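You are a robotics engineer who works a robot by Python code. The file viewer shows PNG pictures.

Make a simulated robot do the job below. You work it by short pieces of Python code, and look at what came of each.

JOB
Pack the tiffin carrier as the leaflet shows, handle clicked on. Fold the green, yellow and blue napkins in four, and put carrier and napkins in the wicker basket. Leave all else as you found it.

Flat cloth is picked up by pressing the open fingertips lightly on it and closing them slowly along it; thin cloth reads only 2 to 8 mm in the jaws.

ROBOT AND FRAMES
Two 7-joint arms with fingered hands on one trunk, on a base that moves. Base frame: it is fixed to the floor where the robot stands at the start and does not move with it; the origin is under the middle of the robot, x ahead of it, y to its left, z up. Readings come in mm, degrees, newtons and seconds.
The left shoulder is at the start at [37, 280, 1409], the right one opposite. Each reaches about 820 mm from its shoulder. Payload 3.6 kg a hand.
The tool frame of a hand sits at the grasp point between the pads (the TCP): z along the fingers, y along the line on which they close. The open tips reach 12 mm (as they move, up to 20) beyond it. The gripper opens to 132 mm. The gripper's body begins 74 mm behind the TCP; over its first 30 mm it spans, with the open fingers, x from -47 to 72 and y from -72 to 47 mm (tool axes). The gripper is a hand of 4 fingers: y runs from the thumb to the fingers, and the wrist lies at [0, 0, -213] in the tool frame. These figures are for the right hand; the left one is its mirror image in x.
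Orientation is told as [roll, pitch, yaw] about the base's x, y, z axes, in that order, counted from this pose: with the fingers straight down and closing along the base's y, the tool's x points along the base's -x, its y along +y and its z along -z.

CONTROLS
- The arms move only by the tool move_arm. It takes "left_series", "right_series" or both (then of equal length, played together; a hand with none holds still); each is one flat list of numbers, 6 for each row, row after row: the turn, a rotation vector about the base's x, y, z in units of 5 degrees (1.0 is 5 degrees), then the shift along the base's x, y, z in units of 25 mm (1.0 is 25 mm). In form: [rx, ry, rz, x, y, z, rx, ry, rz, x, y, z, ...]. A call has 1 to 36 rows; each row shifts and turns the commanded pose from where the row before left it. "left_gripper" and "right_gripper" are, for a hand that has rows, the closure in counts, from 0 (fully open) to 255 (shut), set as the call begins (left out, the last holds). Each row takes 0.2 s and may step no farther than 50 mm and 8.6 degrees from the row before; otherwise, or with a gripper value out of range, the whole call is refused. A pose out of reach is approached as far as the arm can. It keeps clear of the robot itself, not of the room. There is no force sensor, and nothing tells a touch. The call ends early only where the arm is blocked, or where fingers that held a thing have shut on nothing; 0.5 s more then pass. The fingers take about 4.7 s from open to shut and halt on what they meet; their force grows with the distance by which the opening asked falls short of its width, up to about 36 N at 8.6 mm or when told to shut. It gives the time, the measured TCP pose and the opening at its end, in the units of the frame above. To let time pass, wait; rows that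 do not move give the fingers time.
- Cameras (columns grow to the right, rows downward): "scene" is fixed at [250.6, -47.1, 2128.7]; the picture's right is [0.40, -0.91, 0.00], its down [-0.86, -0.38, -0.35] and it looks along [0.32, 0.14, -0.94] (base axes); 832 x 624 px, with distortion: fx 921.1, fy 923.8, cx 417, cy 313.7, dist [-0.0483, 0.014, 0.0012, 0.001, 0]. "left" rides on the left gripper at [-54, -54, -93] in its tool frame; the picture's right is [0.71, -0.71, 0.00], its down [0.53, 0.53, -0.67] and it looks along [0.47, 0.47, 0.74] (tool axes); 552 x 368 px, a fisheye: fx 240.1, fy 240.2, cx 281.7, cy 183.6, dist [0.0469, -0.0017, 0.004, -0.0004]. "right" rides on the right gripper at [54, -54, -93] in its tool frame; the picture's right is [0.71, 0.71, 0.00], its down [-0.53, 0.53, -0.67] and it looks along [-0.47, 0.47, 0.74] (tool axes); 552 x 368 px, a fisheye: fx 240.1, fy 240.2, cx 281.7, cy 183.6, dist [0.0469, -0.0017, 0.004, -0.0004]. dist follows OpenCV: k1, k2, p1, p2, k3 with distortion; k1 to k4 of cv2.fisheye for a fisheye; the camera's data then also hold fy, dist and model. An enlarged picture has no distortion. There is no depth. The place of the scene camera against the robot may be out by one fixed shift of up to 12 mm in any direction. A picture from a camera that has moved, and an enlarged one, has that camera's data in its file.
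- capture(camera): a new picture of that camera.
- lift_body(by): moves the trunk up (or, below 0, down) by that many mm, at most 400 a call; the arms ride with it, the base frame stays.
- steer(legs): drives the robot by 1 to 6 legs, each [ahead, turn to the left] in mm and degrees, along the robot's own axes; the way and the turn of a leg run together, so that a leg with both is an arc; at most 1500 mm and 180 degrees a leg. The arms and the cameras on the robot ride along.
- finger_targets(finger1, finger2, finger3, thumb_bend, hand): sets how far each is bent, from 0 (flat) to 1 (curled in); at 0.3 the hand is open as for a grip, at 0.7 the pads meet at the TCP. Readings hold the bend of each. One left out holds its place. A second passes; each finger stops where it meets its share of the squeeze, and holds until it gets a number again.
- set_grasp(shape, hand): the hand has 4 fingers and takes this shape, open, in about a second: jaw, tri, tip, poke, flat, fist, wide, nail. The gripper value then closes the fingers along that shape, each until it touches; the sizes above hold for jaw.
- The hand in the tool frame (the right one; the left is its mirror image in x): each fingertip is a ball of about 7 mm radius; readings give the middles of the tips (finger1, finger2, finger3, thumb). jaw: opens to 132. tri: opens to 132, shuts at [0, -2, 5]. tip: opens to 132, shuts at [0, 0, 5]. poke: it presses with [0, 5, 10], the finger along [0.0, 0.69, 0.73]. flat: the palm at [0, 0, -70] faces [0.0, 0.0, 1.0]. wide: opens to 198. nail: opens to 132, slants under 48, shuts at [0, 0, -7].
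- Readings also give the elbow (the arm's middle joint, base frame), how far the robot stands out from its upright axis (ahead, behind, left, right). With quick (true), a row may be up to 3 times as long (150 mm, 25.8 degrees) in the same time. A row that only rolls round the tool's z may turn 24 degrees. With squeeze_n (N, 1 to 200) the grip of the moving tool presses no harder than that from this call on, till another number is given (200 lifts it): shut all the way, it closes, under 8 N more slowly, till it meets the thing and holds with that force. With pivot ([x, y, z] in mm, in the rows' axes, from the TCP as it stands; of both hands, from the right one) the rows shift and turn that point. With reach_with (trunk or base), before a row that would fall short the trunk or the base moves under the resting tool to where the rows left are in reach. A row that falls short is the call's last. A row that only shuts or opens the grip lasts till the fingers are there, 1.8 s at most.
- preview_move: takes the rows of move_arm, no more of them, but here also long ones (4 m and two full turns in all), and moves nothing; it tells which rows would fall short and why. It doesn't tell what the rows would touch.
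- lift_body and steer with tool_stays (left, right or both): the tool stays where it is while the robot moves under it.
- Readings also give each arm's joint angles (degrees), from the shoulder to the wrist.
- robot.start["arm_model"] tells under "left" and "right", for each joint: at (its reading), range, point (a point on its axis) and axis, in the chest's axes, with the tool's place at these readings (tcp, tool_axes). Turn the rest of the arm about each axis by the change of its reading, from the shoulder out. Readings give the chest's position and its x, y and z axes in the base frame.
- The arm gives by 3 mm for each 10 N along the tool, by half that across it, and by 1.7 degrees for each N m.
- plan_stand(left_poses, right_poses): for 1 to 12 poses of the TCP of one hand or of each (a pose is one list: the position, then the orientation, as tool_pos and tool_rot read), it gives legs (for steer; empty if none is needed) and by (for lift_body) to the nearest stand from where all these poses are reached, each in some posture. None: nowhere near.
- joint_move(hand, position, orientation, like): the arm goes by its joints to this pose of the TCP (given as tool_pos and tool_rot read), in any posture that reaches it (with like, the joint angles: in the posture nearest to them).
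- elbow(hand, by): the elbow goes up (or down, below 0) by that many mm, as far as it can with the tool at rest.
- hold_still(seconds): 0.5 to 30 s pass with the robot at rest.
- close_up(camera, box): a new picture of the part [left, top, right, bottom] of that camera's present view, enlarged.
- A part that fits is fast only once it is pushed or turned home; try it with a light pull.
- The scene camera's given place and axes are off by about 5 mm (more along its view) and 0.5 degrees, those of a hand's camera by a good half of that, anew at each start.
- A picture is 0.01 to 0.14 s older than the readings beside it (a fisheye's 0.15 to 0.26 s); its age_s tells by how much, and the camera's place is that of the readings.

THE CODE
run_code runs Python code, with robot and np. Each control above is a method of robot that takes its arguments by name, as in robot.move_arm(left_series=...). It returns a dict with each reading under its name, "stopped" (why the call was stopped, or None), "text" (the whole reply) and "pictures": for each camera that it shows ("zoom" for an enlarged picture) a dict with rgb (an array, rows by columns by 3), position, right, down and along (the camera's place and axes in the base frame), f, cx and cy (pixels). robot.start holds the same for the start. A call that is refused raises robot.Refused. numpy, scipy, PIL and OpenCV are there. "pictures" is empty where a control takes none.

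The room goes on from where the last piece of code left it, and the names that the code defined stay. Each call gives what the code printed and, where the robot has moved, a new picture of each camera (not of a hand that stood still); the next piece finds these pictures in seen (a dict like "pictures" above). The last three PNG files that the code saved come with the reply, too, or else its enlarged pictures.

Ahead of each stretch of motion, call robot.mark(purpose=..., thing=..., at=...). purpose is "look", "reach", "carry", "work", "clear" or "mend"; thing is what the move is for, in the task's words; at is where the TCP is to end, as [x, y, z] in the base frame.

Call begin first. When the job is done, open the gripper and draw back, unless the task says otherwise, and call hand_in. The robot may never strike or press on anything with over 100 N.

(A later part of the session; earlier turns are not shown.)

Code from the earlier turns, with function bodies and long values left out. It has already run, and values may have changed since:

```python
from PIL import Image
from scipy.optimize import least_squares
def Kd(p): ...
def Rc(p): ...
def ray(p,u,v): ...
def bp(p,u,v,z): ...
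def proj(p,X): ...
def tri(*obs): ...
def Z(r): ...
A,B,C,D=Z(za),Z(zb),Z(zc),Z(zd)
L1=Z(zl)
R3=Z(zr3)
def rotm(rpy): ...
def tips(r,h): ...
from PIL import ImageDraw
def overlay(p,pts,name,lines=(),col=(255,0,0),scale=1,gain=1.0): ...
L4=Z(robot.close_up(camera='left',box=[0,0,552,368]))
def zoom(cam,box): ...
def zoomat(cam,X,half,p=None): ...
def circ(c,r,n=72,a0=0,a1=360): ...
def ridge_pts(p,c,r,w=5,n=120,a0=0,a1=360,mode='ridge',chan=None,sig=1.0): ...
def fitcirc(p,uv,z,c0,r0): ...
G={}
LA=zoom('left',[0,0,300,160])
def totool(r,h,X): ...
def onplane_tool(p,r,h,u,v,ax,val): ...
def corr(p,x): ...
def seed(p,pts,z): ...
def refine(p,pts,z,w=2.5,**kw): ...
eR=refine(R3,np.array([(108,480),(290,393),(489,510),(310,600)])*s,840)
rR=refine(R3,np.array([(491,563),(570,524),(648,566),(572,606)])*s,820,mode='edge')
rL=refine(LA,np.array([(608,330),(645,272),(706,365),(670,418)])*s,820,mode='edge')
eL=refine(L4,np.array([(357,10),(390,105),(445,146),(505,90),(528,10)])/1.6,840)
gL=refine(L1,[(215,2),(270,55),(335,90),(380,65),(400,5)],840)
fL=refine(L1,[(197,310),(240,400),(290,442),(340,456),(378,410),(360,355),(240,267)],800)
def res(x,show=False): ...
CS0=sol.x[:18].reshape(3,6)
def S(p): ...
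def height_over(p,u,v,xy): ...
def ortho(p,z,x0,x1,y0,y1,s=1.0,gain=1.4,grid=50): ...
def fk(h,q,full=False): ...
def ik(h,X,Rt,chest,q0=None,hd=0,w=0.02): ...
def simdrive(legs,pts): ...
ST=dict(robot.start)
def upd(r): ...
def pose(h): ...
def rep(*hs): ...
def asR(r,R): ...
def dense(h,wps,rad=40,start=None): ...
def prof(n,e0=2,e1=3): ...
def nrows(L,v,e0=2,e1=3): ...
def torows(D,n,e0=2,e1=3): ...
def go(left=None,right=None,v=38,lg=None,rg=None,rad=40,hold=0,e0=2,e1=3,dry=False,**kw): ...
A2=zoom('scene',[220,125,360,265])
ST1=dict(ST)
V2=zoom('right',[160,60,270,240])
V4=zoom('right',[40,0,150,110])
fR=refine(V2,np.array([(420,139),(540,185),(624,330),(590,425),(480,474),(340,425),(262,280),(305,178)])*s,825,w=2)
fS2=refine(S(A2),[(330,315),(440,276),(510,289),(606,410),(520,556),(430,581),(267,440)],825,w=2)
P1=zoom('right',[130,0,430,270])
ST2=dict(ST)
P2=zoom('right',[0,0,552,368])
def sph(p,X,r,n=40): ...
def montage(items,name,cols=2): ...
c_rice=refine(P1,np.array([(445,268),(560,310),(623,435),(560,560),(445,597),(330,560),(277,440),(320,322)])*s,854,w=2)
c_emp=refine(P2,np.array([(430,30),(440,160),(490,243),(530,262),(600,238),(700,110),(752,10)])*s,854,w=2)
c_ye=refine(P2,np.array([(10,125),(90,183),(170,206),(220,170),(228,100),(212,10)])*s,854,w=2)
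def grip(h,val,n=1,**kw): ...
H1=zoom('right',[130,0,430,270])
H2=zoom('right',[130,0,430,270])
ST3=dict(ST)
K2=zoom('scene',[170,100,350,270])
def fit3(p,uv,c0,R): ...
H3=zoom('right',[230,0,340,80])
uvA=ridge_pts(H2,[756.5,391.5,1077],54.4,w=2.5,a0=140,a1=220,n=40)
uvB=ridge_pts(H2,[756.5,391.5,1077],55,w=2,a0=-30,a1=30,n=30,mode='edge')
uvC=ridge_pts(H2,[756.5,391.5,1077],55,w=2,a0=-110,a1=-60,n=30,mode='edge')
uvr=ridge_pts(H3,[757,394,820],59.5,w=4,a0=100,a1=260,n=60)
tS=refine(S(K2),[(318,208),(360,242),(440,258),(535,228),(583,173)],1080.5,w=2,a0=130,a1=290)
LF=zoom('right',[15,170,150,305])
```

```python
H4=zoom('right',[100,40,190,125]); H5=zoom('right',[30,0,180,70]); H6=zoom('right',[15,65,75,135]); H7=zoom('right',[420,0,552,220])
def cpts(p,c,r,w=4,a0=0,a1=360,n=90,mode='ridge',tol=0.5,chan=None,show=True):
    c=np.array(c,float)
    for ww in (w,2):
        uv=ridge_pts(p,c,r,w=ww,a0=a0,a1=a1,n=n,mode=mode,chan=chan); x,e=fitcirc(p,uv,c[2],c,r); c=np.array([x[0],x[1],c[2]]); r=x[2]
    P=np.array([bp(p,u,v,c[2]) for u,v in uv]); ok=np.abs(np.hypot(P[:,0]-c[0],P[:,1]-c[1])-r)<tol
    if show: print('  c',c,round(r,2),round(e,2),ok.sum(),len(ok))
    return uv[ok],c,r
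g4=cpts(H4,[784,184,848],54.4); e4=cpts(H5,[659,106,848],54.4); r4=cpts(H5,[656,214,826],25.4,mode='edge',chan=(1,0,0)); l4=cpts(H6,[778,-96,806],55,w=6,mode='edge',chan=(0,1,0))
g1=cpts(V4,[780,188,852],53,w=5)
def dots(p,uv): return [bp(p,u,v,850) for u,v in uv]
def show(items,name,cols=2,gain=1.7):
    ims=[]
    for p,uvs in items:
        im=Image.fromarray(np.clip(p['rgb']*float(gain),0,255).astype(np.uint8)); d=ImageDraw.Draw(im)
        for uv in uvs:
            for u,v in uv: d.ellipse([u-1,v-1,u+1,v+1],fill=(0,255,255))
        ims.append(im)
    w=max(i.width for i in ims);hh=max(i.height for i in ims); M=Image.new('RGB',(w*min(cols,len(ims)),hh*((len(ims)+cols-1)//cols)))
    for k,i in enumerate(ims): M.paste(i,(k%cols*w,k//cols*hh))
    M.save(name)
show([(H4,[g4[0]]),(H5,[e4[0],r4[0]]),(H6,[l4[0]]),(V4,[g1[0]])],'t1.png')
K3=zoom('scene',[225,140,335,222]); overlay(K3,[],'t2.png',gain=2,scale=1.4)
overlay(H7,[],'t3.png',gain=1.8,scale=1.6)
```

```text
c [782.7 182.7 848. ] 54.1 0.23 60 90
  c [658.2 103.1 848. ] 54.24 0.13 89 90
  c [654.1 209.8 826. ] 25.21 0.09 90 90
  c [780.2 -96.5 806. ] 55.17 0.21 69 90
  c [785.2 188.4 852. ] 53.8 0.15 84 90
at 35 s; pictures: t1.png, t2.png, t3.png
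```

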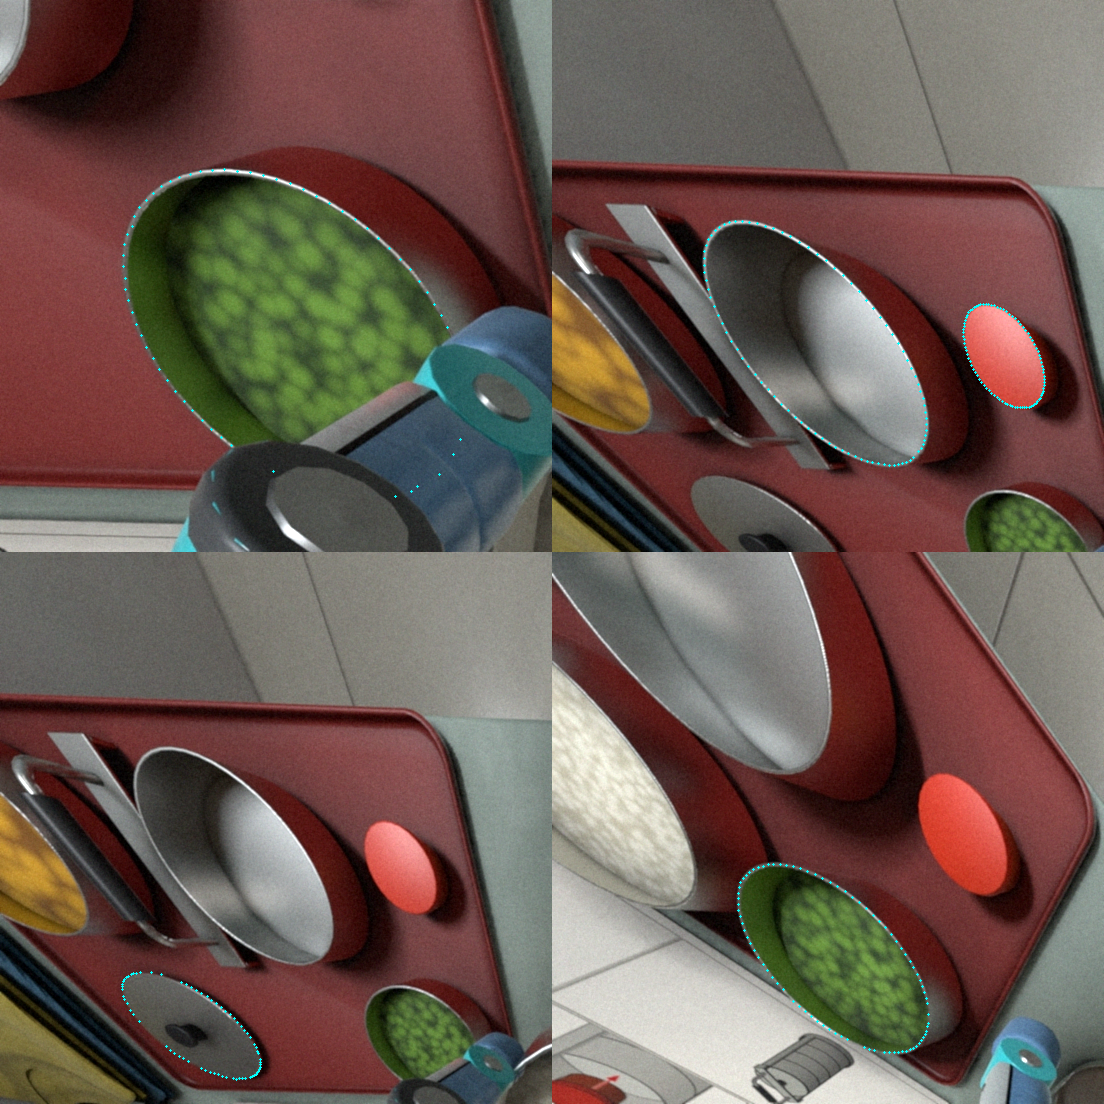

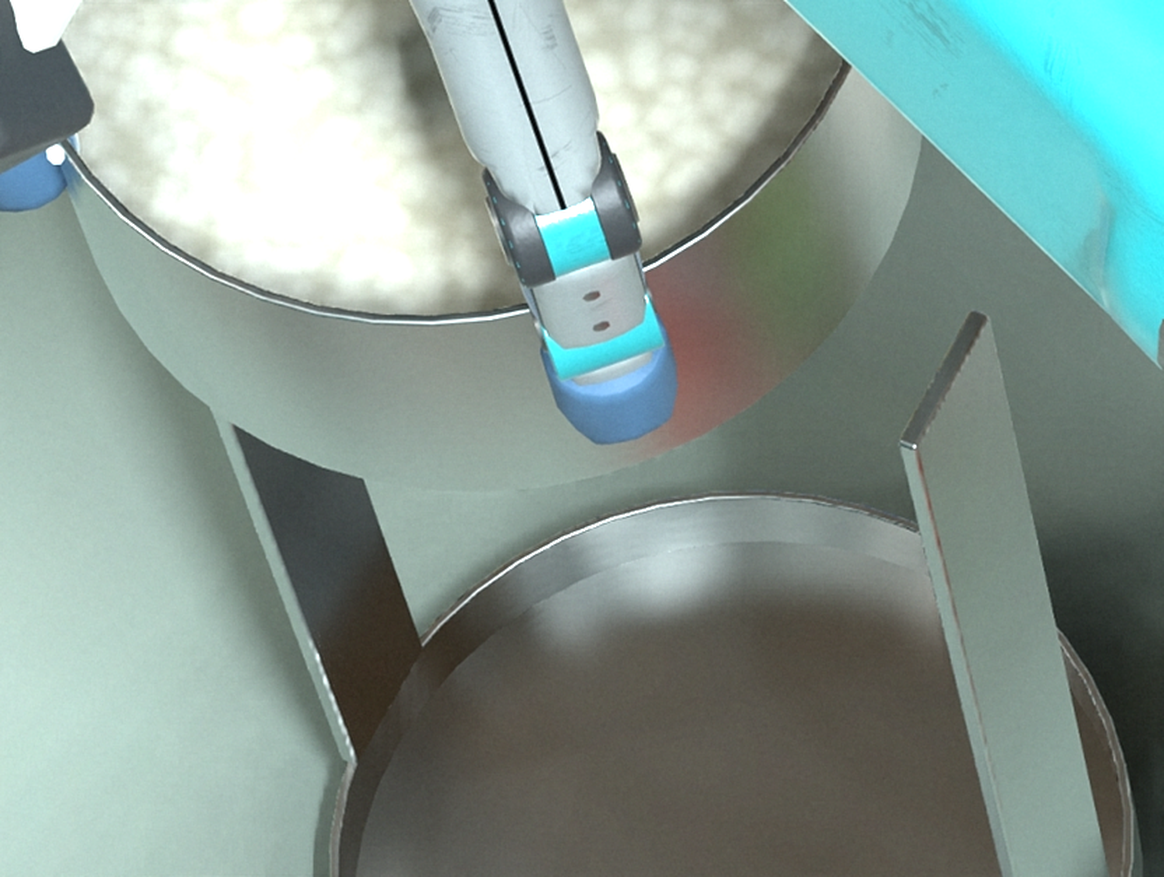

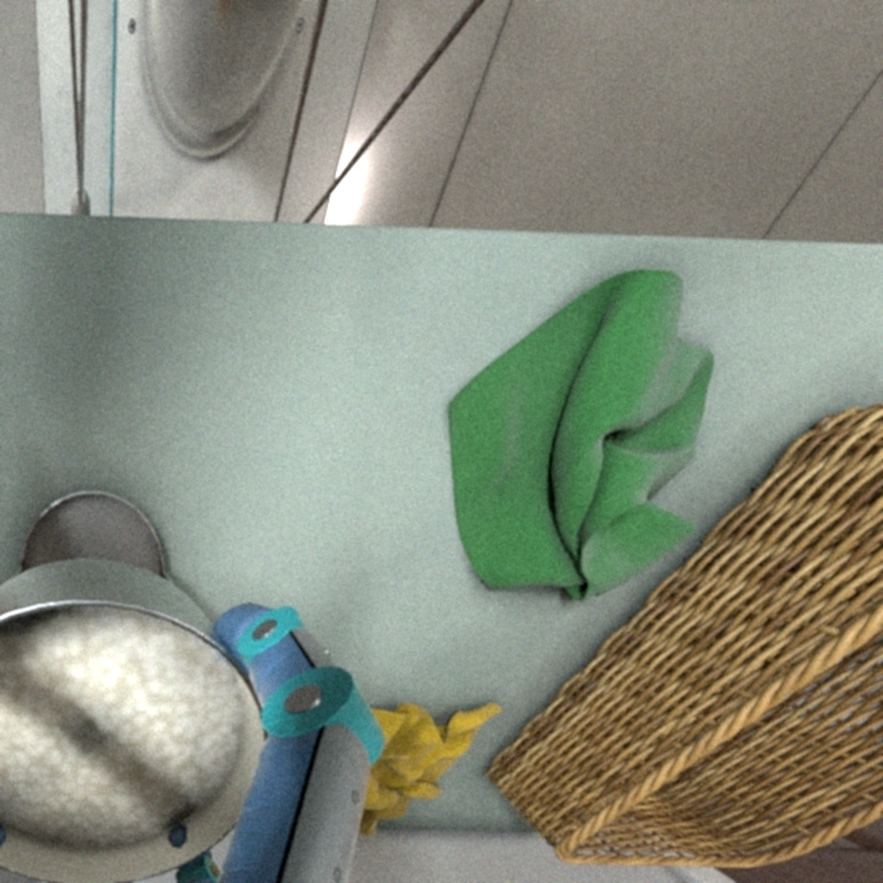

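```python
s=1/1.6
def bpv(p,uv,z):
    uv=np.asarray(uv,float); d=np.c_[(uv[:,0]-p['cx'])/p['f'],(uv[:,1]-p['cy'])/p['f'],np.ones(len(uv))]@Rc(p).T; o=np.array(p['position'],float)
    return o+d*((z-o[2])/d[:,2])[:,None]
tinS=cpts(S(K3),[761.3,394.8,1080.5],55.2,w=1.5,a0=130,a1=280,n=60,tol=0.4)
keys=['S','L0','R0','R1','R2','R4']; KR={'R0':rotm(robot.start['right_tool_rot']),'R1':rotm(ST1['right_tool_rot']),'R2':rotm(ST2['right_tool_rot']),'R4':rotm(ST3['right_tool_rot'])}
e1=cpts(V4,[660,110,852],54,w=5); r1=cpts(V4,[657,217,829],25.4,mode='edge',chan=(1,0,0))
CO=dict(empty=[('S',G['empty'][0],G['empty'][1]),('L0',L4,eL[0]),('R0',R3,eR[0]),('R1',V4,e1[0]),('R2',P2,c_emp[0]),('R4',H5,e4[0])],
 green=[('S',G['green'][0],G['green'][1]),('L0',L1,gL[0]),('R1',V4,g1[0]),('R4',H4,g4[0])],
 rice=[('S',G['rice'][0],G['rice'][1]),('R2',P1,c_rice[0])], yellow=[('S',G['yellow'][0],G['yellow'][1]),('R2',P2,c_ye[0])],
 red=[('S',G['red'][0],G['red'][1]),('L0',LA,rL[0]),('R0',R3,rR[0]),('R1',V4,r1[0]),('R4',H5,r4[0])],
 lid=[('S',G['lid'][0],G['lid'][1]),('R4',H6,l4[0])],
 ring=[('S',A2,fS2[0]),('L0',L1,fL[0]),('R1',V2,fR[0]),('R4',H3,uvr)],
 tin=[('S',K3,tinS[0]),('R4',H2,np.r_[uvA,uvB,uvC])])
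C0=dict(empty=[661,105,854,54.4],green=[787,183,854,54.4],rice=[791,55,854,54.4],yellow=[641,-77,854,54.4],red=[659,212,831,25.4],lid=[781,-98,812,55],ring=[761,390,825,59.5],tin=[760,392,1082,54.8])
PO=dict(h1=[('S',C,231,520),('R0',R3,238/1.5,162/1.5),('R4',H5,93,205)],h2=[('S',C,318,557),('R0',R3,166/1.5,119/1.5),('R4',H5,55,205)],
 h3=[('S',C,519,109),('R2',P1,239*s,183*s),('R4',H5,250,468)],h4=[('S',C,434,73),('R2',P1,324*s,187*s)],
 b1=[('S',D,496,251),('L0',L1,98,435),('R1',V2,633*s,763*s)],b2=[('S',D,716,337),('L0',L1,55,201),('R1',V2,288*s,551*s)],
 y1=[('S',D,431,238),('R1',V2,722*s,801*s)],g1=[('S',D,292,497),('R4',H7,449*s,406*s)],
 pn_top=[('S',A,510.5,253.5)],pn_bot=[('S',A,568,513),('L0',L1,328,320)],pf_top=[('S',A,171.5,115.5)],pf_bot=[('S',A,274,389),('L0',L1,298,444)])
P0=dict(h1=[594,22,818],h2=[594,-1,818],h3=[723,-3,818],h4=[723,20,818],b1=[903,594,806],b2=[904,405,805],y1=[895,648,805],g1=[657,634,805],pn_top=[750,333,1013],pn_bot=[750,333,825],pf_top=[750,449,1013],pf_bot=[750,449,825])
def unpack(x):
    cs=dict(zip(keys,x[:36].reshape(6,6))); m=x[36:42]; k=42
    cc=dict(zip(C0,x[k:k+4*len(C0)].reshape(-1,4))); k+=4*len(C0); pp=dict(zip(P0,x[k:].reshape(-1,3))); return cs,m,cc,pp
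def res(x):
    cs,m,cc,pp=unpack(x); o=[cs['S'][:3]/10,cs['S'][3:]/.5,cs['L0'][:3]/4,cs['L0'][3:]/.45,m[:3]/2,m[3:]/.3]
    for k in KR: o+=[(cs[k][:3]-KR[k]@m[:3])/3,(cs[k][3:]-KR[k]@m[3:])/.3]
    for nm,ob in CO.items():
        c=cc[nm]
        for k,p,uv in ob:
            P=bpv(corr(p,cs[k]),uv[::max(1,len(uv)//20)],c[2]); o.append((np.hypot(P[:,0]-c[0],P[:,1]-c[1])-c[3])/0.45)
    for nm in ('green','rice','yellow'): o.append((cc[nm][2:]-cc['empty'][2:])/[.2,.2])
    o.append([(cc['tin'][3]-cc['empty'][3]-.3)/.3])
    for nm,ob in PO.items():
        for k,p,u,v in ob:
            q=corr(p,cs[k]); d=ray(q,u,v); w=pp[nm]-q['position']; o.append((w-d*(w@d))/0.7)
    for a in ('pn','pf'): o+=[(pp[a+'_top']-pp[a+'_bot'])[:2]/.3,[(pp[a+'_bot'][2]-cc['ring'][2])/.7]]
    o.append([(pp['pn_top'][2]-pp['pf_top'][2])/.3]); o.append([(pp[a][2]-pp['h1'][2])/.3 for a in('h2','h3','h4')])
    return np.concatenate(o)
x0=np.r_[CS0[0],CS0[1],CS0[2],np.zeros(24),np.concatenate(list(C0.values())),np.concatenate(list(P0.values()))]
sol=least_squares(res,x0,loss='soft_l1',x_scale='jac'); cs,m,cc,pp=unpack(sol.x)
for k in cs: print(k,cs[k].round(2).tolist())
print('mount',m.round(2).tolist(),sol.cost,len(sol.fun)); 
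for d in (cc,pp):
    for k in d: print(k,d[k])
cov=np.linalg.inv(sol.jac.T@sol.jac); g=np.zeros((3,len(x0))); i=42+4*7; j=42+4*6
for a in range(3): g[a,i+a]=1; g[a,j+a]=-1
print('tin-ring',g@sol.x,np.sqrt(np.diag(g@cov@g.T)))
```

```text
c [ 761.   394.6 1080.5] 55.16 0.12 47 58
  c [663.  109.1 852. ] 53.52 0.13 44 44
  c [657.9 213.9 829. ] 25.18 0.06 90 90
S [5.4, -4.5, -5.97, 0.29, 0.09, 0.07]
L0 [-2.65, -0.12, -7.27, -0.38, 0.52, -0.27]
R0 [3.01, -0.33, 2.17, 0.13, -0.18, -0.0]
R1 [-0.45, -2.06, 1.84, 0.03, -0.15, -0.89]
R2 [-0.59, 1.72, 1.91, -0.59, -0.15, -0.28]
R4 [-1.12, 0.11, 1.75, -0.17, -0.6, -0.23]
mount [0.13, -0.36, -1.29, -0.03, -0.24, 0.22] 126.3867228243875 749
empty [659.5 104.9 853.2  53.9]
green [783.6 182.8 853.2  54. ]
rice [787.6  56.  853.1  53.7]
yellow [640.4 -75.6 853.3  53.9]
red [656.  211.1 831.6  25.1]
lid [780.6 -95.9 811.7  54.8]
ring [759.9 391.6 817.4  59.7]
tin [ 757.2  391.6 1079.7   54.5]
h1 [592.   22.4 819.1]
h2 [592.   -0.7 819.1]
h3 [719.2  -2.9 819.2]
h4 [719.6  20.6 819.2]
b1 [903.8 598.5 795.4]
b2 [903.  406.3 797.9]
y1 [890.8 648.5 800.5]
g1 [654.3 635.6 798.7]
pn_top [ 748.7  333.  1006.3]
pn_bot [748.7 333.1 817.3]
pf_top [ 749.8  450.2 1006.3]
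pf_bot [749.8 450.2 817.2]
tin-ring [ -2.7   0.  262.3] [0.7 0.5 1.7]
at 35 s; pictures: none, as the robot has not moved
```

```python
SC=cs['S'].copy(); MR=m.copy()
def HC(p,h='right',st=None):
    Rm=rotm((st or ST)[h+'_tool_rot']); mm=MR if h=='right' else ML
    return corr(p,np.r_[Rm@mm[:3],Rm@mm[3:]])
ML=np.zeros(6)
robot.mark(purpose='carry',thing='rice tin',at=[760,392.6,872])
r=go(right=[([760,392.6,1062],[0,0,-45]),([760,392.6,872],None)],v=24,e0=7,e1=3,rad=5); rep('right'); print(ST['right_fingertips'])
H2=zoom('right',[130,0,430,270]); H3=zoom('right',[170,0,400,110])
overlay(H2,[],'t1.png',gain=1.6,scale=1.6,lines=[circ([758.5,392.6,816],59.7)])
K2=zoom('scene',[225,150,360,265]); overlay(S(K2),[],'t2.png',gain=1.6,lines=[circ(cc['ring'],59.7)])
```

```text
right [759.7, 392.4, 871.7] [0.2, -0.1, -45.4] w 103.9 jaw q [72.4, 40.9, -74.5, 96.6, 79.3, -83.0, 25.0] elb [632.0, 135.0, 1126.8]
t 38.1 base [304.6, 533.3, -0.1] chest [309.3, 533.2, 1168.2]
[[59.3, 0.2, 6.3], [0.2, 57.9, 6.1], [-57.1, 0.2, 6.5], [0.2, -58.2, 5.8]]
at 38 s; pictures: scene, right, t1.png, t2.png
```

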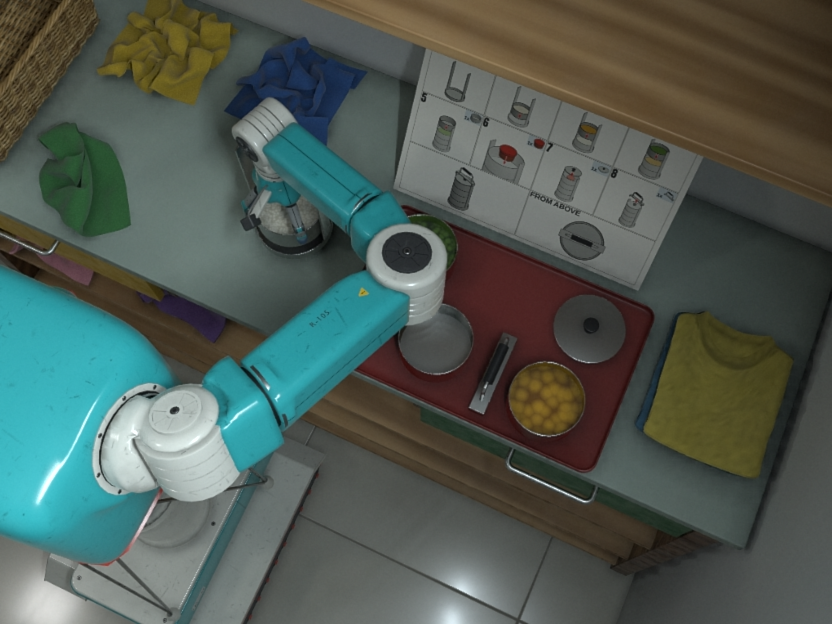

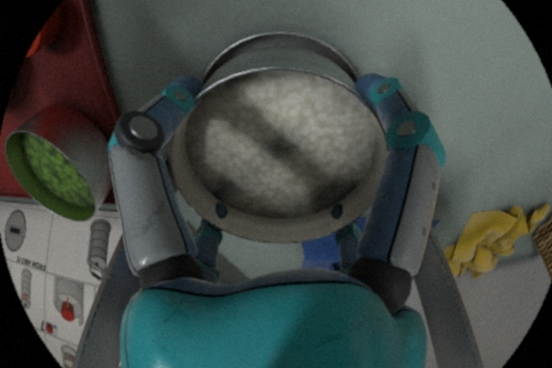

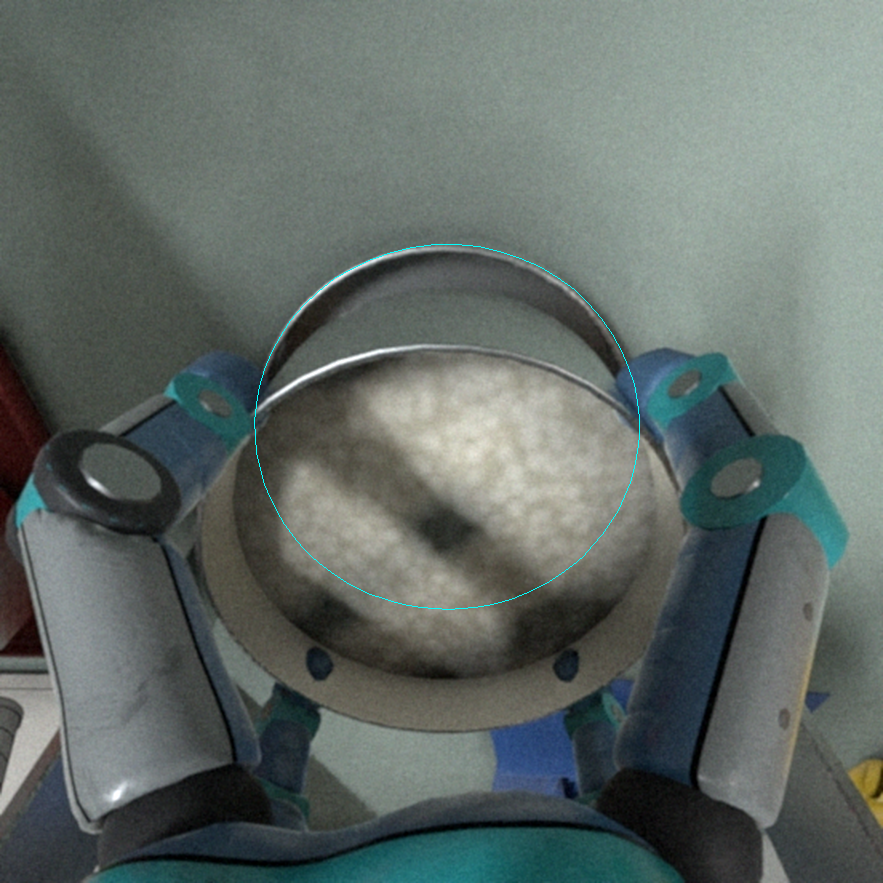

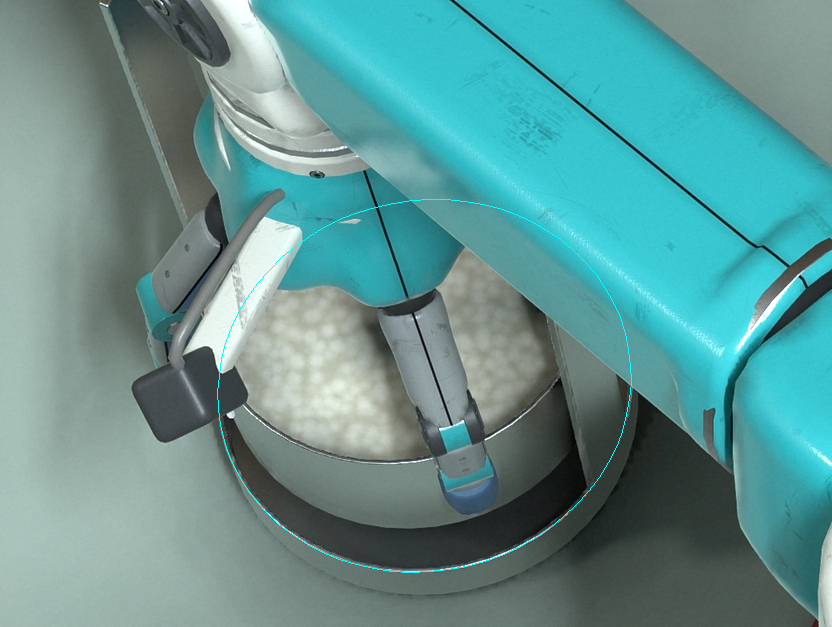

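```python
def held_tin(p,R=54.4):
    c=pose('right')[0]+[0,0,6]
    uvA=ridge_pts(p,c,R,w=3,a0=140,a1=220,n=40); c,_=fit3(p,uvA,c,R)
    uvB=ridge_pts(p,c,R+.6,w=2,a0=-30,a1=30,n=30,mode='edge'); uvC=ridge_pts(p,c,R+.6,w=2,a0=-110,a1=-60,n=30,mode='edge')
    return (c,fit3(p,np.r_[uvA,uvB,uvC],c,R+.2))
p=HC(H2); print('tin',held_tin(p))
p=HC(H3); u=cpts(p,[759,392.5,817],59.7,w=3,a0=115,a1=245,n=60); print(fit3(p,u[0],[759,392,817],59.7))
u=cpts(S(K2),[759,392,880],55,w=3,a0=150,a1=260,n=60)
```

```text
tin (array([759.1, 391. , 879.1]), (array([759.6, 391.2, 878.2]), 0.11))
  c [759.1 391.1 817. ] 59.43 0.08 58 60
(array([759.4, 391.1, 816.5]), 0.08)
  c [759.2 391.2 880. ] 54.23 0.04 53 60
at 38 s; pictures: none, as the robot has not moved
```

```python
robot.mark(purpose='carry',thing='rice tin',at=[759.7,392.4,844.5])
r=go(right=[([759.7,392.4,844.5],[0,0,-45])],v=9); rep('right'); print(ST['right_fingertips'])
p=HC(zoom('right',[130,0,430,270])); print('tin',held_tin(p))
robot.mark(purpose='clear',thing='rice tin',at=[760,392,1035])
r=grip('right',0); print(ST['right_grip_width'])
p=HC(zoom('right',[130,0,430,270])); print('tin',held_tin(p))
overlay(p,[],'t1.png',gain=1.6,scale=1.6)
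```

```text
right [759.8, 392.8, 845.4] [0.1, 0.0, -44.9] w 103.9 jaw q [70.2, 39.4, -75.8, 94.4, 77.0, -80.9, 23.8] elb [629.8, 139.0, 1112.0]
t 39.6 base [304.6, 533.3, -0.1] chest [309.2, 533.3, 1168.2]
[[59.3, 0.2, 6.3], [0.2, 57.9, 6.1], [-57.1, 0.2, 6.5], [0.2, -58.2, 5.8]]
tin (array([759.3, 391.5, 853.1]), (array([759.8, 391.7, 851.8]), 0.1))
132.0
tin (array([758.8, 391.7, 855.2]), (array([758.9, 391.6, 855.5]), 0.27))
at 41 s; pictures: scene, right, t1.png
```

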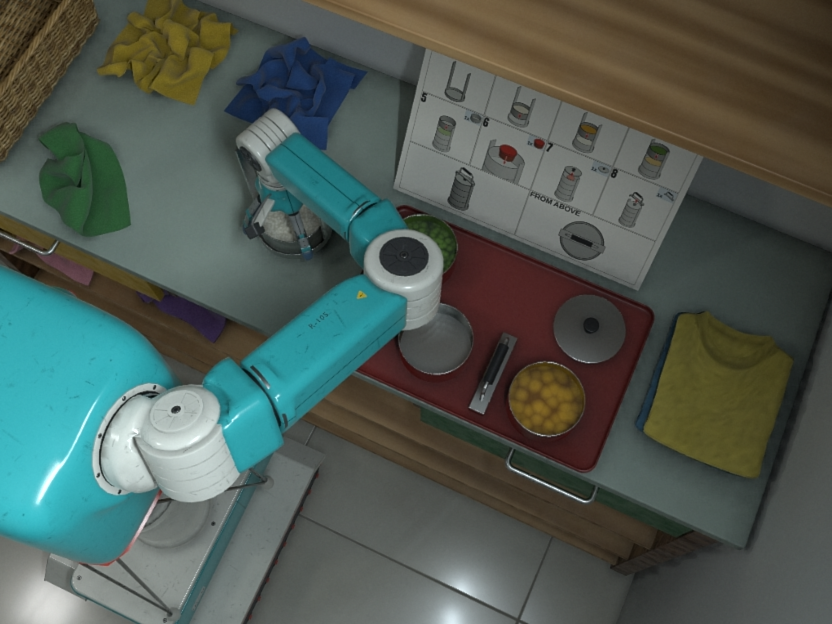

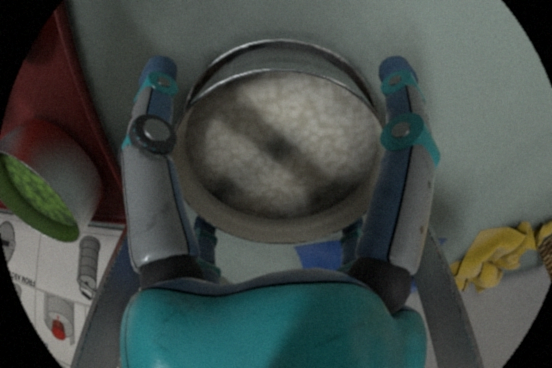

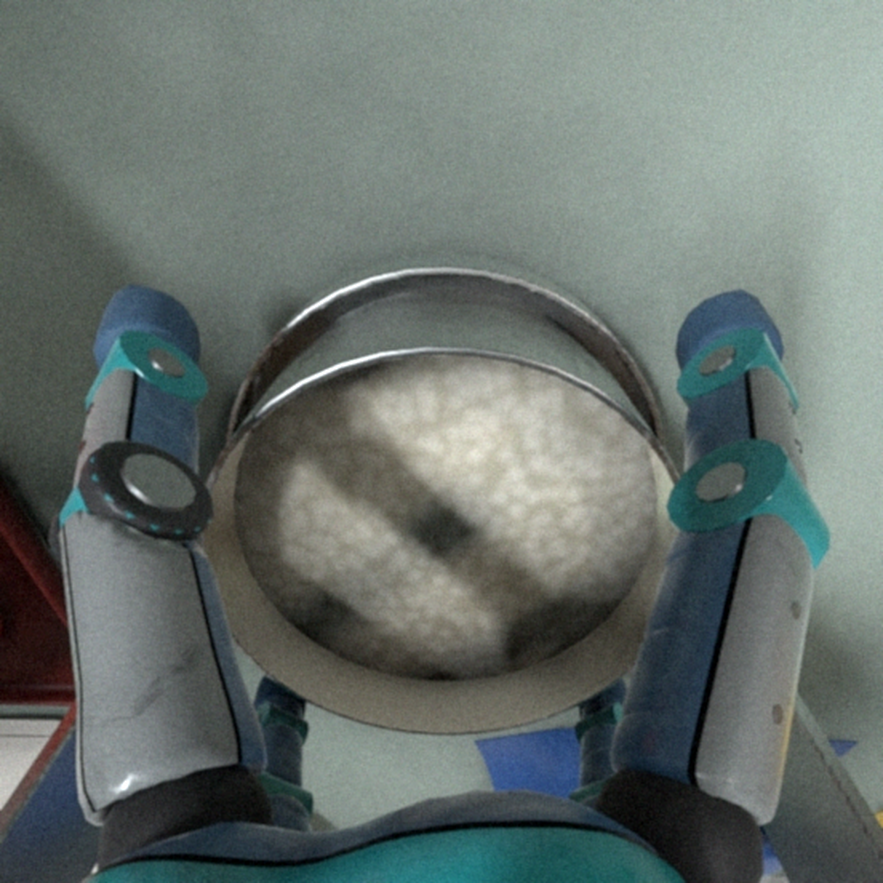

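```python
r=go(right=[([760,392.5,1040],[0,0,-45]),([735,290,1040],None)],v=40,rad=14,e1=0); rep('right')
robot.mark(purpose='reach',thing='yellow tin',at=[641.5,-75.6,845])
r=go(right=[([650,-50,960],[0,0,-45]),([641.5,-75.6,890],None)],v=42,rad=60,e0=0); rep('right')
P1=HC(zoom('right',[130,0,430,270])); u=cpts(P1,[641,-76,852],54.2,w=4); print(fit3(P1,u[0],[641,-76,852],54.1))
Kz=S(zoom('scene',[220,125,360,265])); u1=cpts(Kz,[759,391,852],54,w=3); u2=cpts(Kz,[760,391.6,817.4],59.7,w=2,a0=130,a1=260)
show([(P1,[u[0]]),(Kz,[u1[0],u2[0]])],'t1.png')
```

```text
right [736.0, 290.1, 1039.9] [-0.2, 0.1, -45.1] w 132.0 jaw q [79.5, 63.5, -60.4, 109.3, 97.5, -97.4, 18.4] elb [581.8, 48.0, 1214.0]
t 43.2 base [304.7, 533.3, -0.1] chest [309.2, 533.5, 1168.6]
right [641.3, -75.4, 889.9] [0.4, 0.2, -44.8] w 132.0 jaw q [41.3, 103.2, -67.6, 94.8, 103.9, -61.3, -44.6] elb [384.2, -52.0, 1236.0]
t 46.0 base [304.6, 533.3, -0.1] chest [308.9, 533.1, 1168.4]
  c [639.4 -77.5 852. ] 52.48 0.13 82 90
(array([641.7, -77.6, 848. ]), 0.12)
  c [760.1 391.9 852. ] 54.03 0.31 55 90
  c [760.9 392.1 817.4] 60.17 0.09 90 90
at 46 s; pictures: scene, right, t1.png
```

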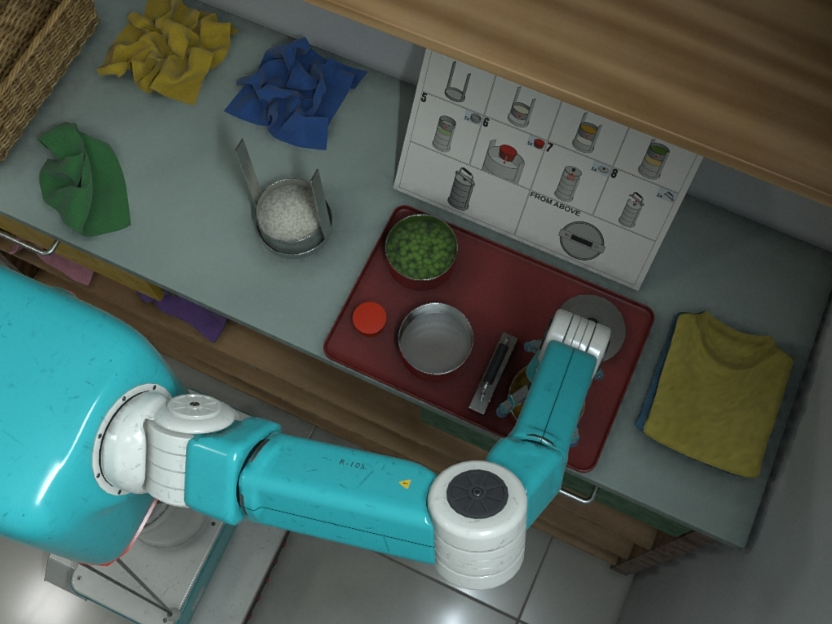

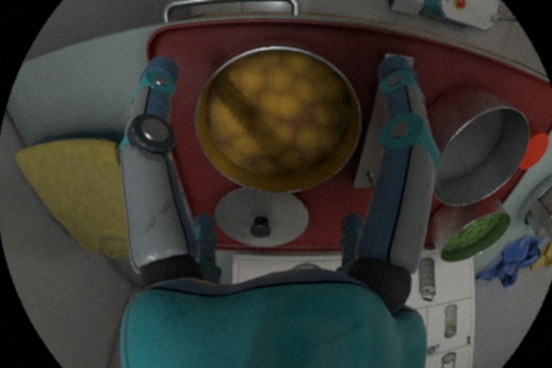

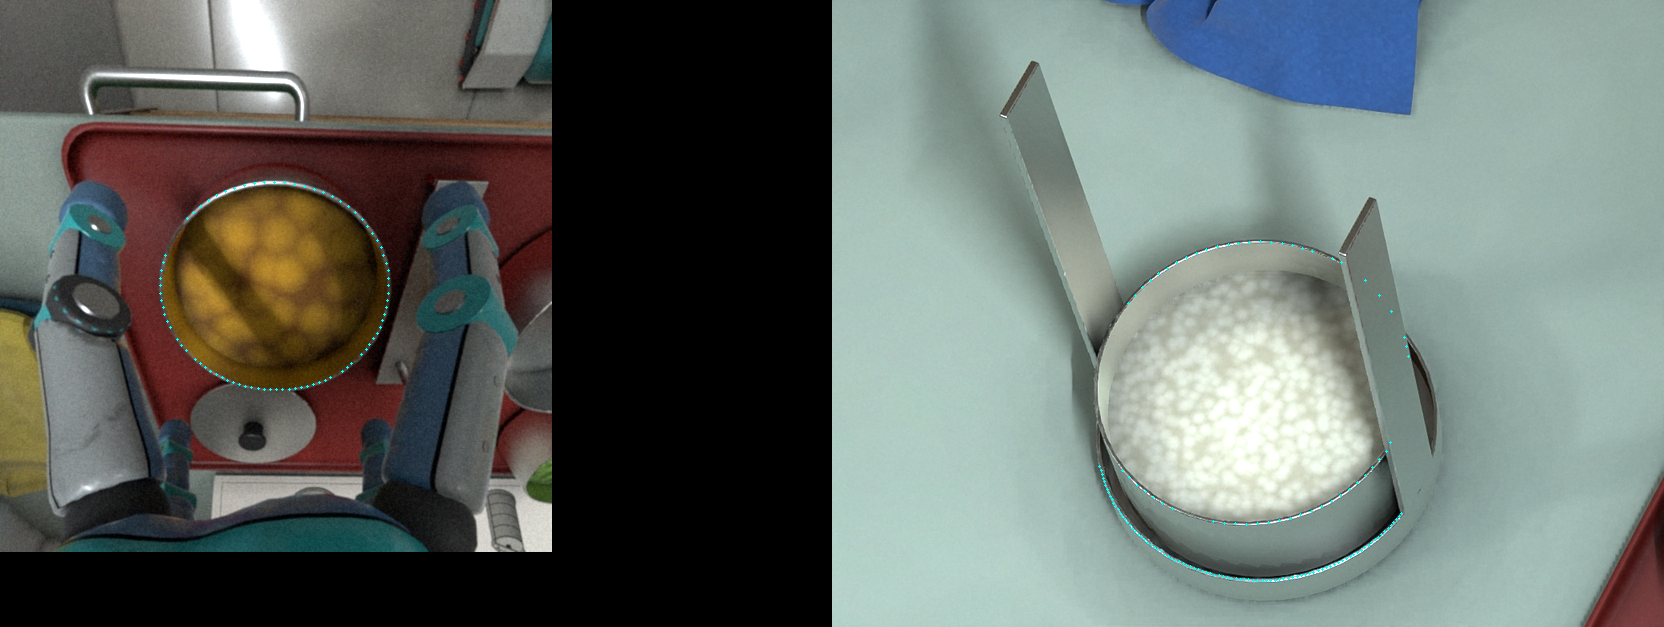

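```python
robot.mark(purpose='reach',thing='yellow tin',at=[642.2,-76.6,842])
r=go(right=[([642.2,-76.6,870],[0,0,-45]),([642.2,-76.6,842],None)],v=20)
r=grip('right',255,squeeze_n=16); rep('right'); print(ST['right_fingertips'],ST['right_bend'])
p=HC(zoom('right',[130,0,430,270])); t=held_tin(p); print('tin',t, t[0]-pose('right')[0],t[1][0]-pose('right')[0])
u=cpts(p,t[0],54.2,w=2); print(fit3(p,u[0],t[0],54.2)[0]-pose('right')[0]); show([(p,[u[0]])],'t1.png')
```

```text
right [641.7, -76.5, 842.4] [-0.3, 0.0, -44.9] w 103.7 jaw q [41.9, 98.1, -73.6, 91.7, 101.0, -56.0, -43.5] elb [400.1, -52.9, 1214.2]
t 49.9 base [304.6, 533.3, -0.1] chest [308.4, 533.3, 1169.4]
[[58.9, -0.3, 6.6], [0.3, 60.6, 5.7], [-57.3, -0.5, 5.1], [0.0, -56.5, 6.1]] [0.38, 0.38, 0.4, 0.39]
tin (array([641.7, -76.4, 851. ]), (array([641.9, -76.8, 851. ]), 0.17)) [-0.   0.1  8.6] [ 0.2 -0.3  8.6]
  c [641.8 -76.4 851. ] 54.44 0.36 53 90
[-0.4  0.2  9.1]
at 50 s; pictures: scene, right, t1.png
```

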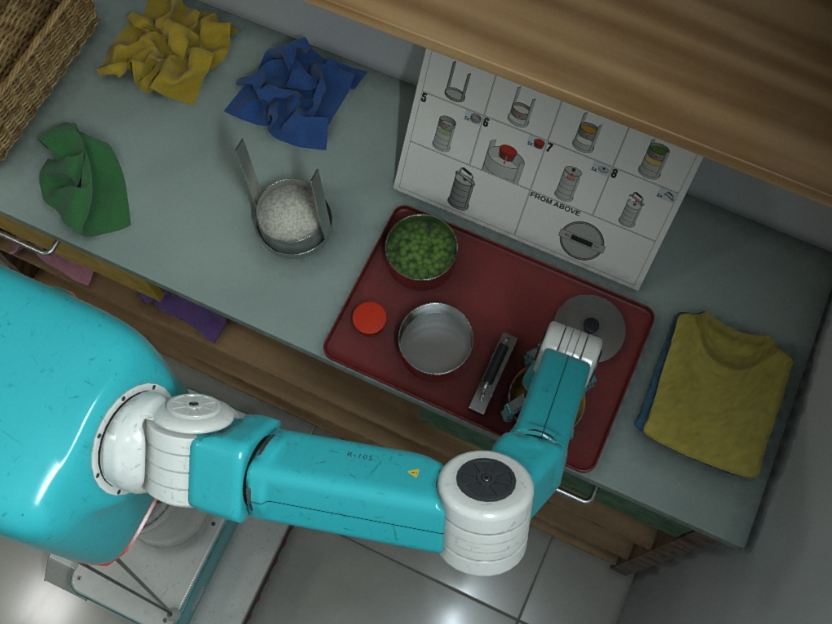

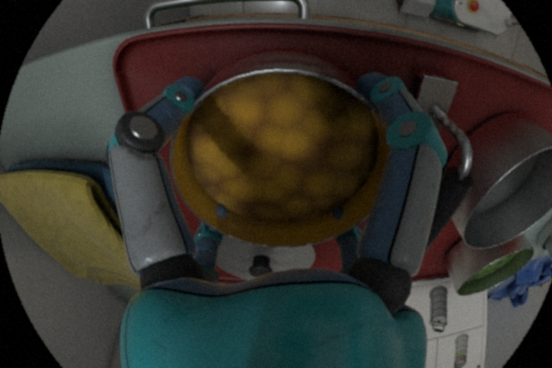

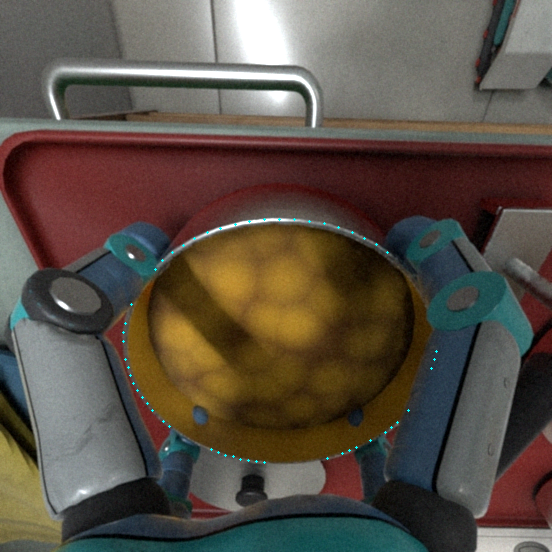

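```python
def carry_in(name,tx,zstop,via):
    robot.mark(purpose='carry',thing=name,at=[tx[0],tx[1],zstop])
    p0=pose('right')[0]
    r=go(right=[([p0[0],p0[1],p0[2]+90],[0,0,-45]),(via,None),([tx[0],tx[1],1066],None)],rad=70,v=36); rep('right')
    if r['stopped']: return
    r=go(right=[([tx[0],tx[1],1058],[0,0,-45]),([tx[0],tx[1],zstop],None)],v=24,e0=5,e1=3,rad=4); rep('right'); print(ST['right_fingertips'])
def check_stack(zlow):
    global H2,H3,K2
    H2=HC(zoom('right',[130,0,430,270])); H3=HC(zoom('right',[170,0,400,110])); K2=S(zoom('scene',[215,135,350,255]))
    t=held_tin(H2); print('held',t)
    u=cpts(H3,[759.5,391.3,zlow],54.2,w=3,a0=125,a1=235,n=60); print('lower',fit3(H3,u[0],[759,392,zlow],54.3))
    u1=cpts(K2,[759.5,391.5,t[0][2]+.8],54.3,w=3,a0=150,a1=260,n=60); u2=cpts(K2,[760,392,zlow],54.3,w=2.5,a0=150,a1=260,n=60); u3=cpts(K2,[760,391.6,817.4],59.7,w=2,a0=130,a1=260)
    show([(H3,[u[0]]),(K2,[u1[0],u2[0],u3[0]])],'t1.png')
carry_in('yellow tin',[759.4,391.3],903,[735,220,1068]); check_stack(852)
```

```text
right [760.4, 391.3, 1065.1] [0.2, 0.1, -45.1] w 103.9 jaw q [88.7, 46.4, -62.8, 97.1, 97.4, -99.8, 25.0] elb [635.1, 133.9, 1226.2]
t 54.7 base [304.6, 533.3, -0.1] chest [309.2, 533.0, 1168.8]
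right [758.9, 391.6, 902.4] [0.0, -0.2, -45.2] w 103.9 jaw q [74.6, 42.3, -72.4, 98.3, 82.0, -86.1, 25.5] elb [633.1, 131.9, 1141.9]
t 57.4 base [304.6, 533.3, -0.1] chest [309.3, 533.1, 1168.0]
[[58.9, -0.3, 6.6], [0.7, 58.2, 6.1], [-57.1, -0.6, 6.2], [0.0, -56.5, 6.1]]
held (array([758.3, 391.6, 912. ]), (array([758.7, 391.6, 911.2]), 0.07))
  c [762.  391.7 852. ] 56.48 0.08 56 60
lower (array([759. , 391.9, 856.5]), 0.06)
  c [758.3 391.6 912.8] 54.14 0.05 47 60
  c [760.5 392.4 852. ] 54.53 0.04 60 60
  c [760.9 392.  817.4] 60.23 0.14 68 71
at 57 s; pictures: scene, right, t1.png
```

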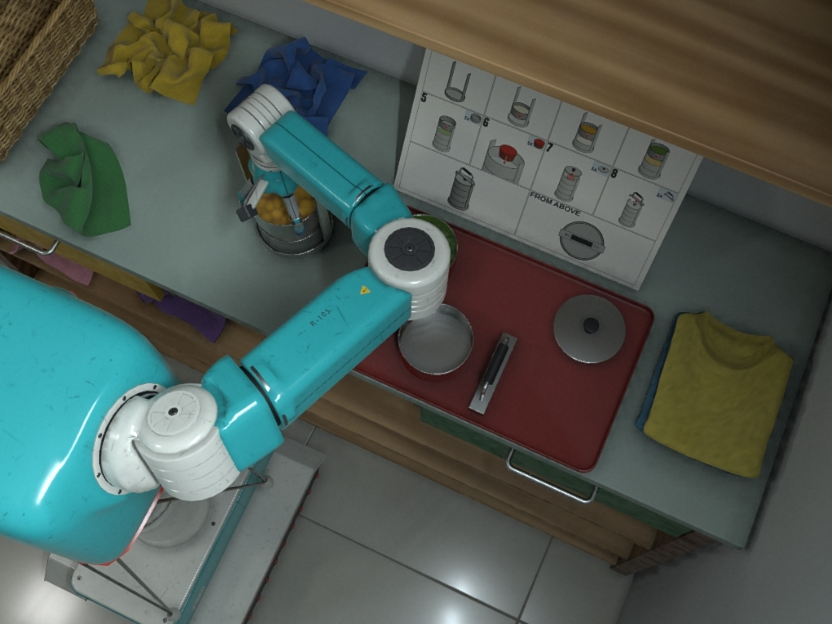

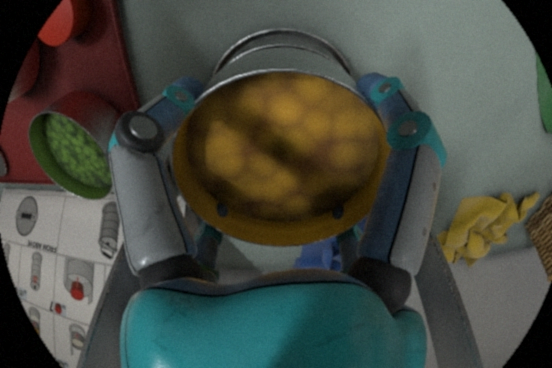

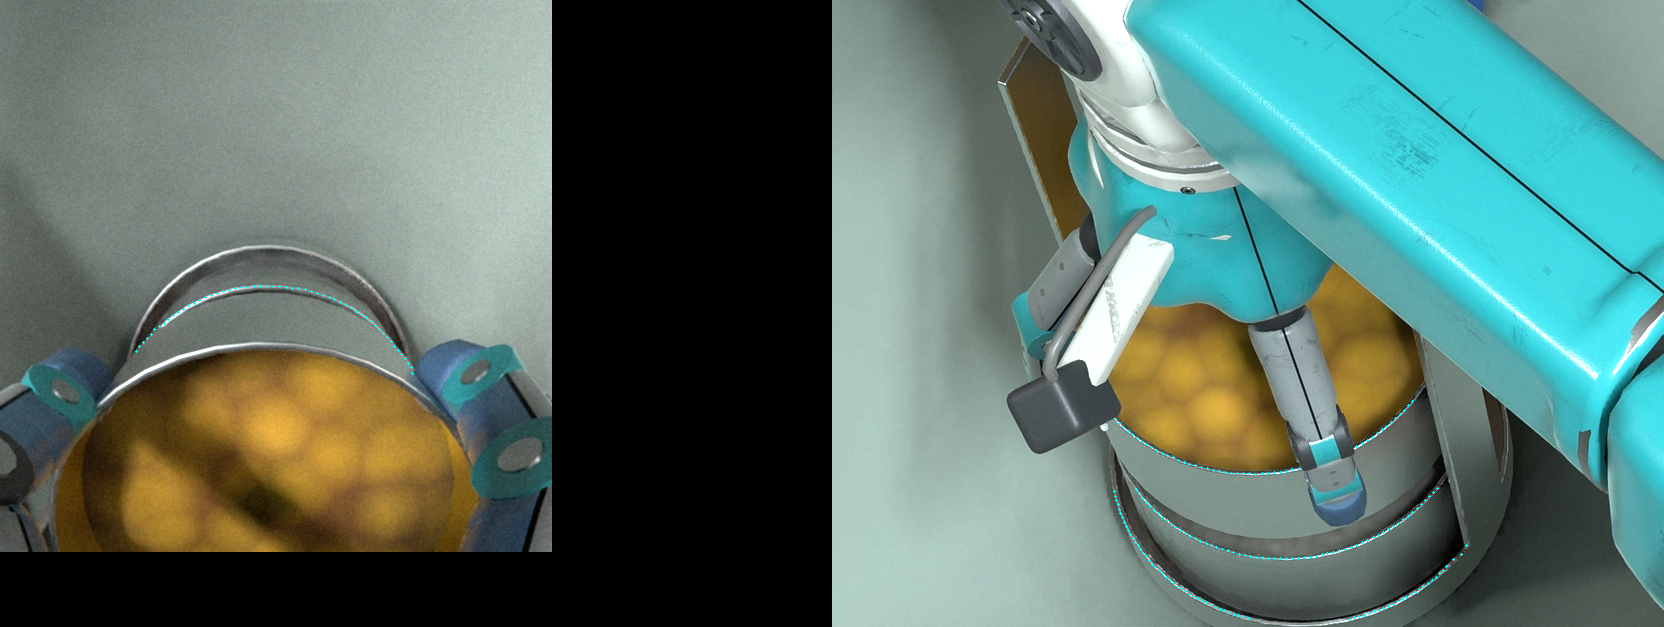

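```python
robot.mark(purpose='carry',thing='yellow tin',at=[760.1,391.9,888.3])
r=go(right=[([760.1,391.9,898],[0,0,-45]),([760.1,391.9,888.3],None)],v=6,rad=3,e0=0,e1=1); rep('right'); print(ST['right_fingertips'])
p=HC(zoom('right',[130,0,430,270])); print('tin',held_tin(p))
robot.mark(purpose='clear',thing='yellow tin',at=[735,290,1040])
r=grip('right',0); print(ST['right_grip_width'])
check_stack(852)
```

```text
right [759.8, 391.3, 888.8] [-0.1, -0.2, -44.8] w 103.9 jaw q [73.5, 41.6, -73.1, 97.4, 80.7, -85.0, 24.6] elb [632.0, 133.0, 1133.8]
t 58.5 base [304.6, 533.3, -0.1] chest [309.2, 533.0, 1168.0]
[[58.9, -0.3, 6.6], [0.7, 58.2, 6.1], [-57.1, -0.6, 6.2], [0.0, -56.5, 6.1]]
tin (array([759.2, 391.1, 898.2]), (array([759.5, 391. , 897.6]), 0.08))
131.8
held (array([758.7, 391. , 899.3]), (array([758.9, 391.2, 899.6]), 0.35))
  c [756.9 391.1 852. ] 53.09 0.51 29 60
lower (array([758.7, 391.1, 848.4]), 0.1)
  c [758.9 390.8 900.1] 54.47 0.05 50 60
  c [761.2 392.6 852. ] 55.07 0.08 58 60
  c [761.  392.  817.4] 60.34 0.11 67 71
at 60 s; pictures: scene, right, t1.png
```

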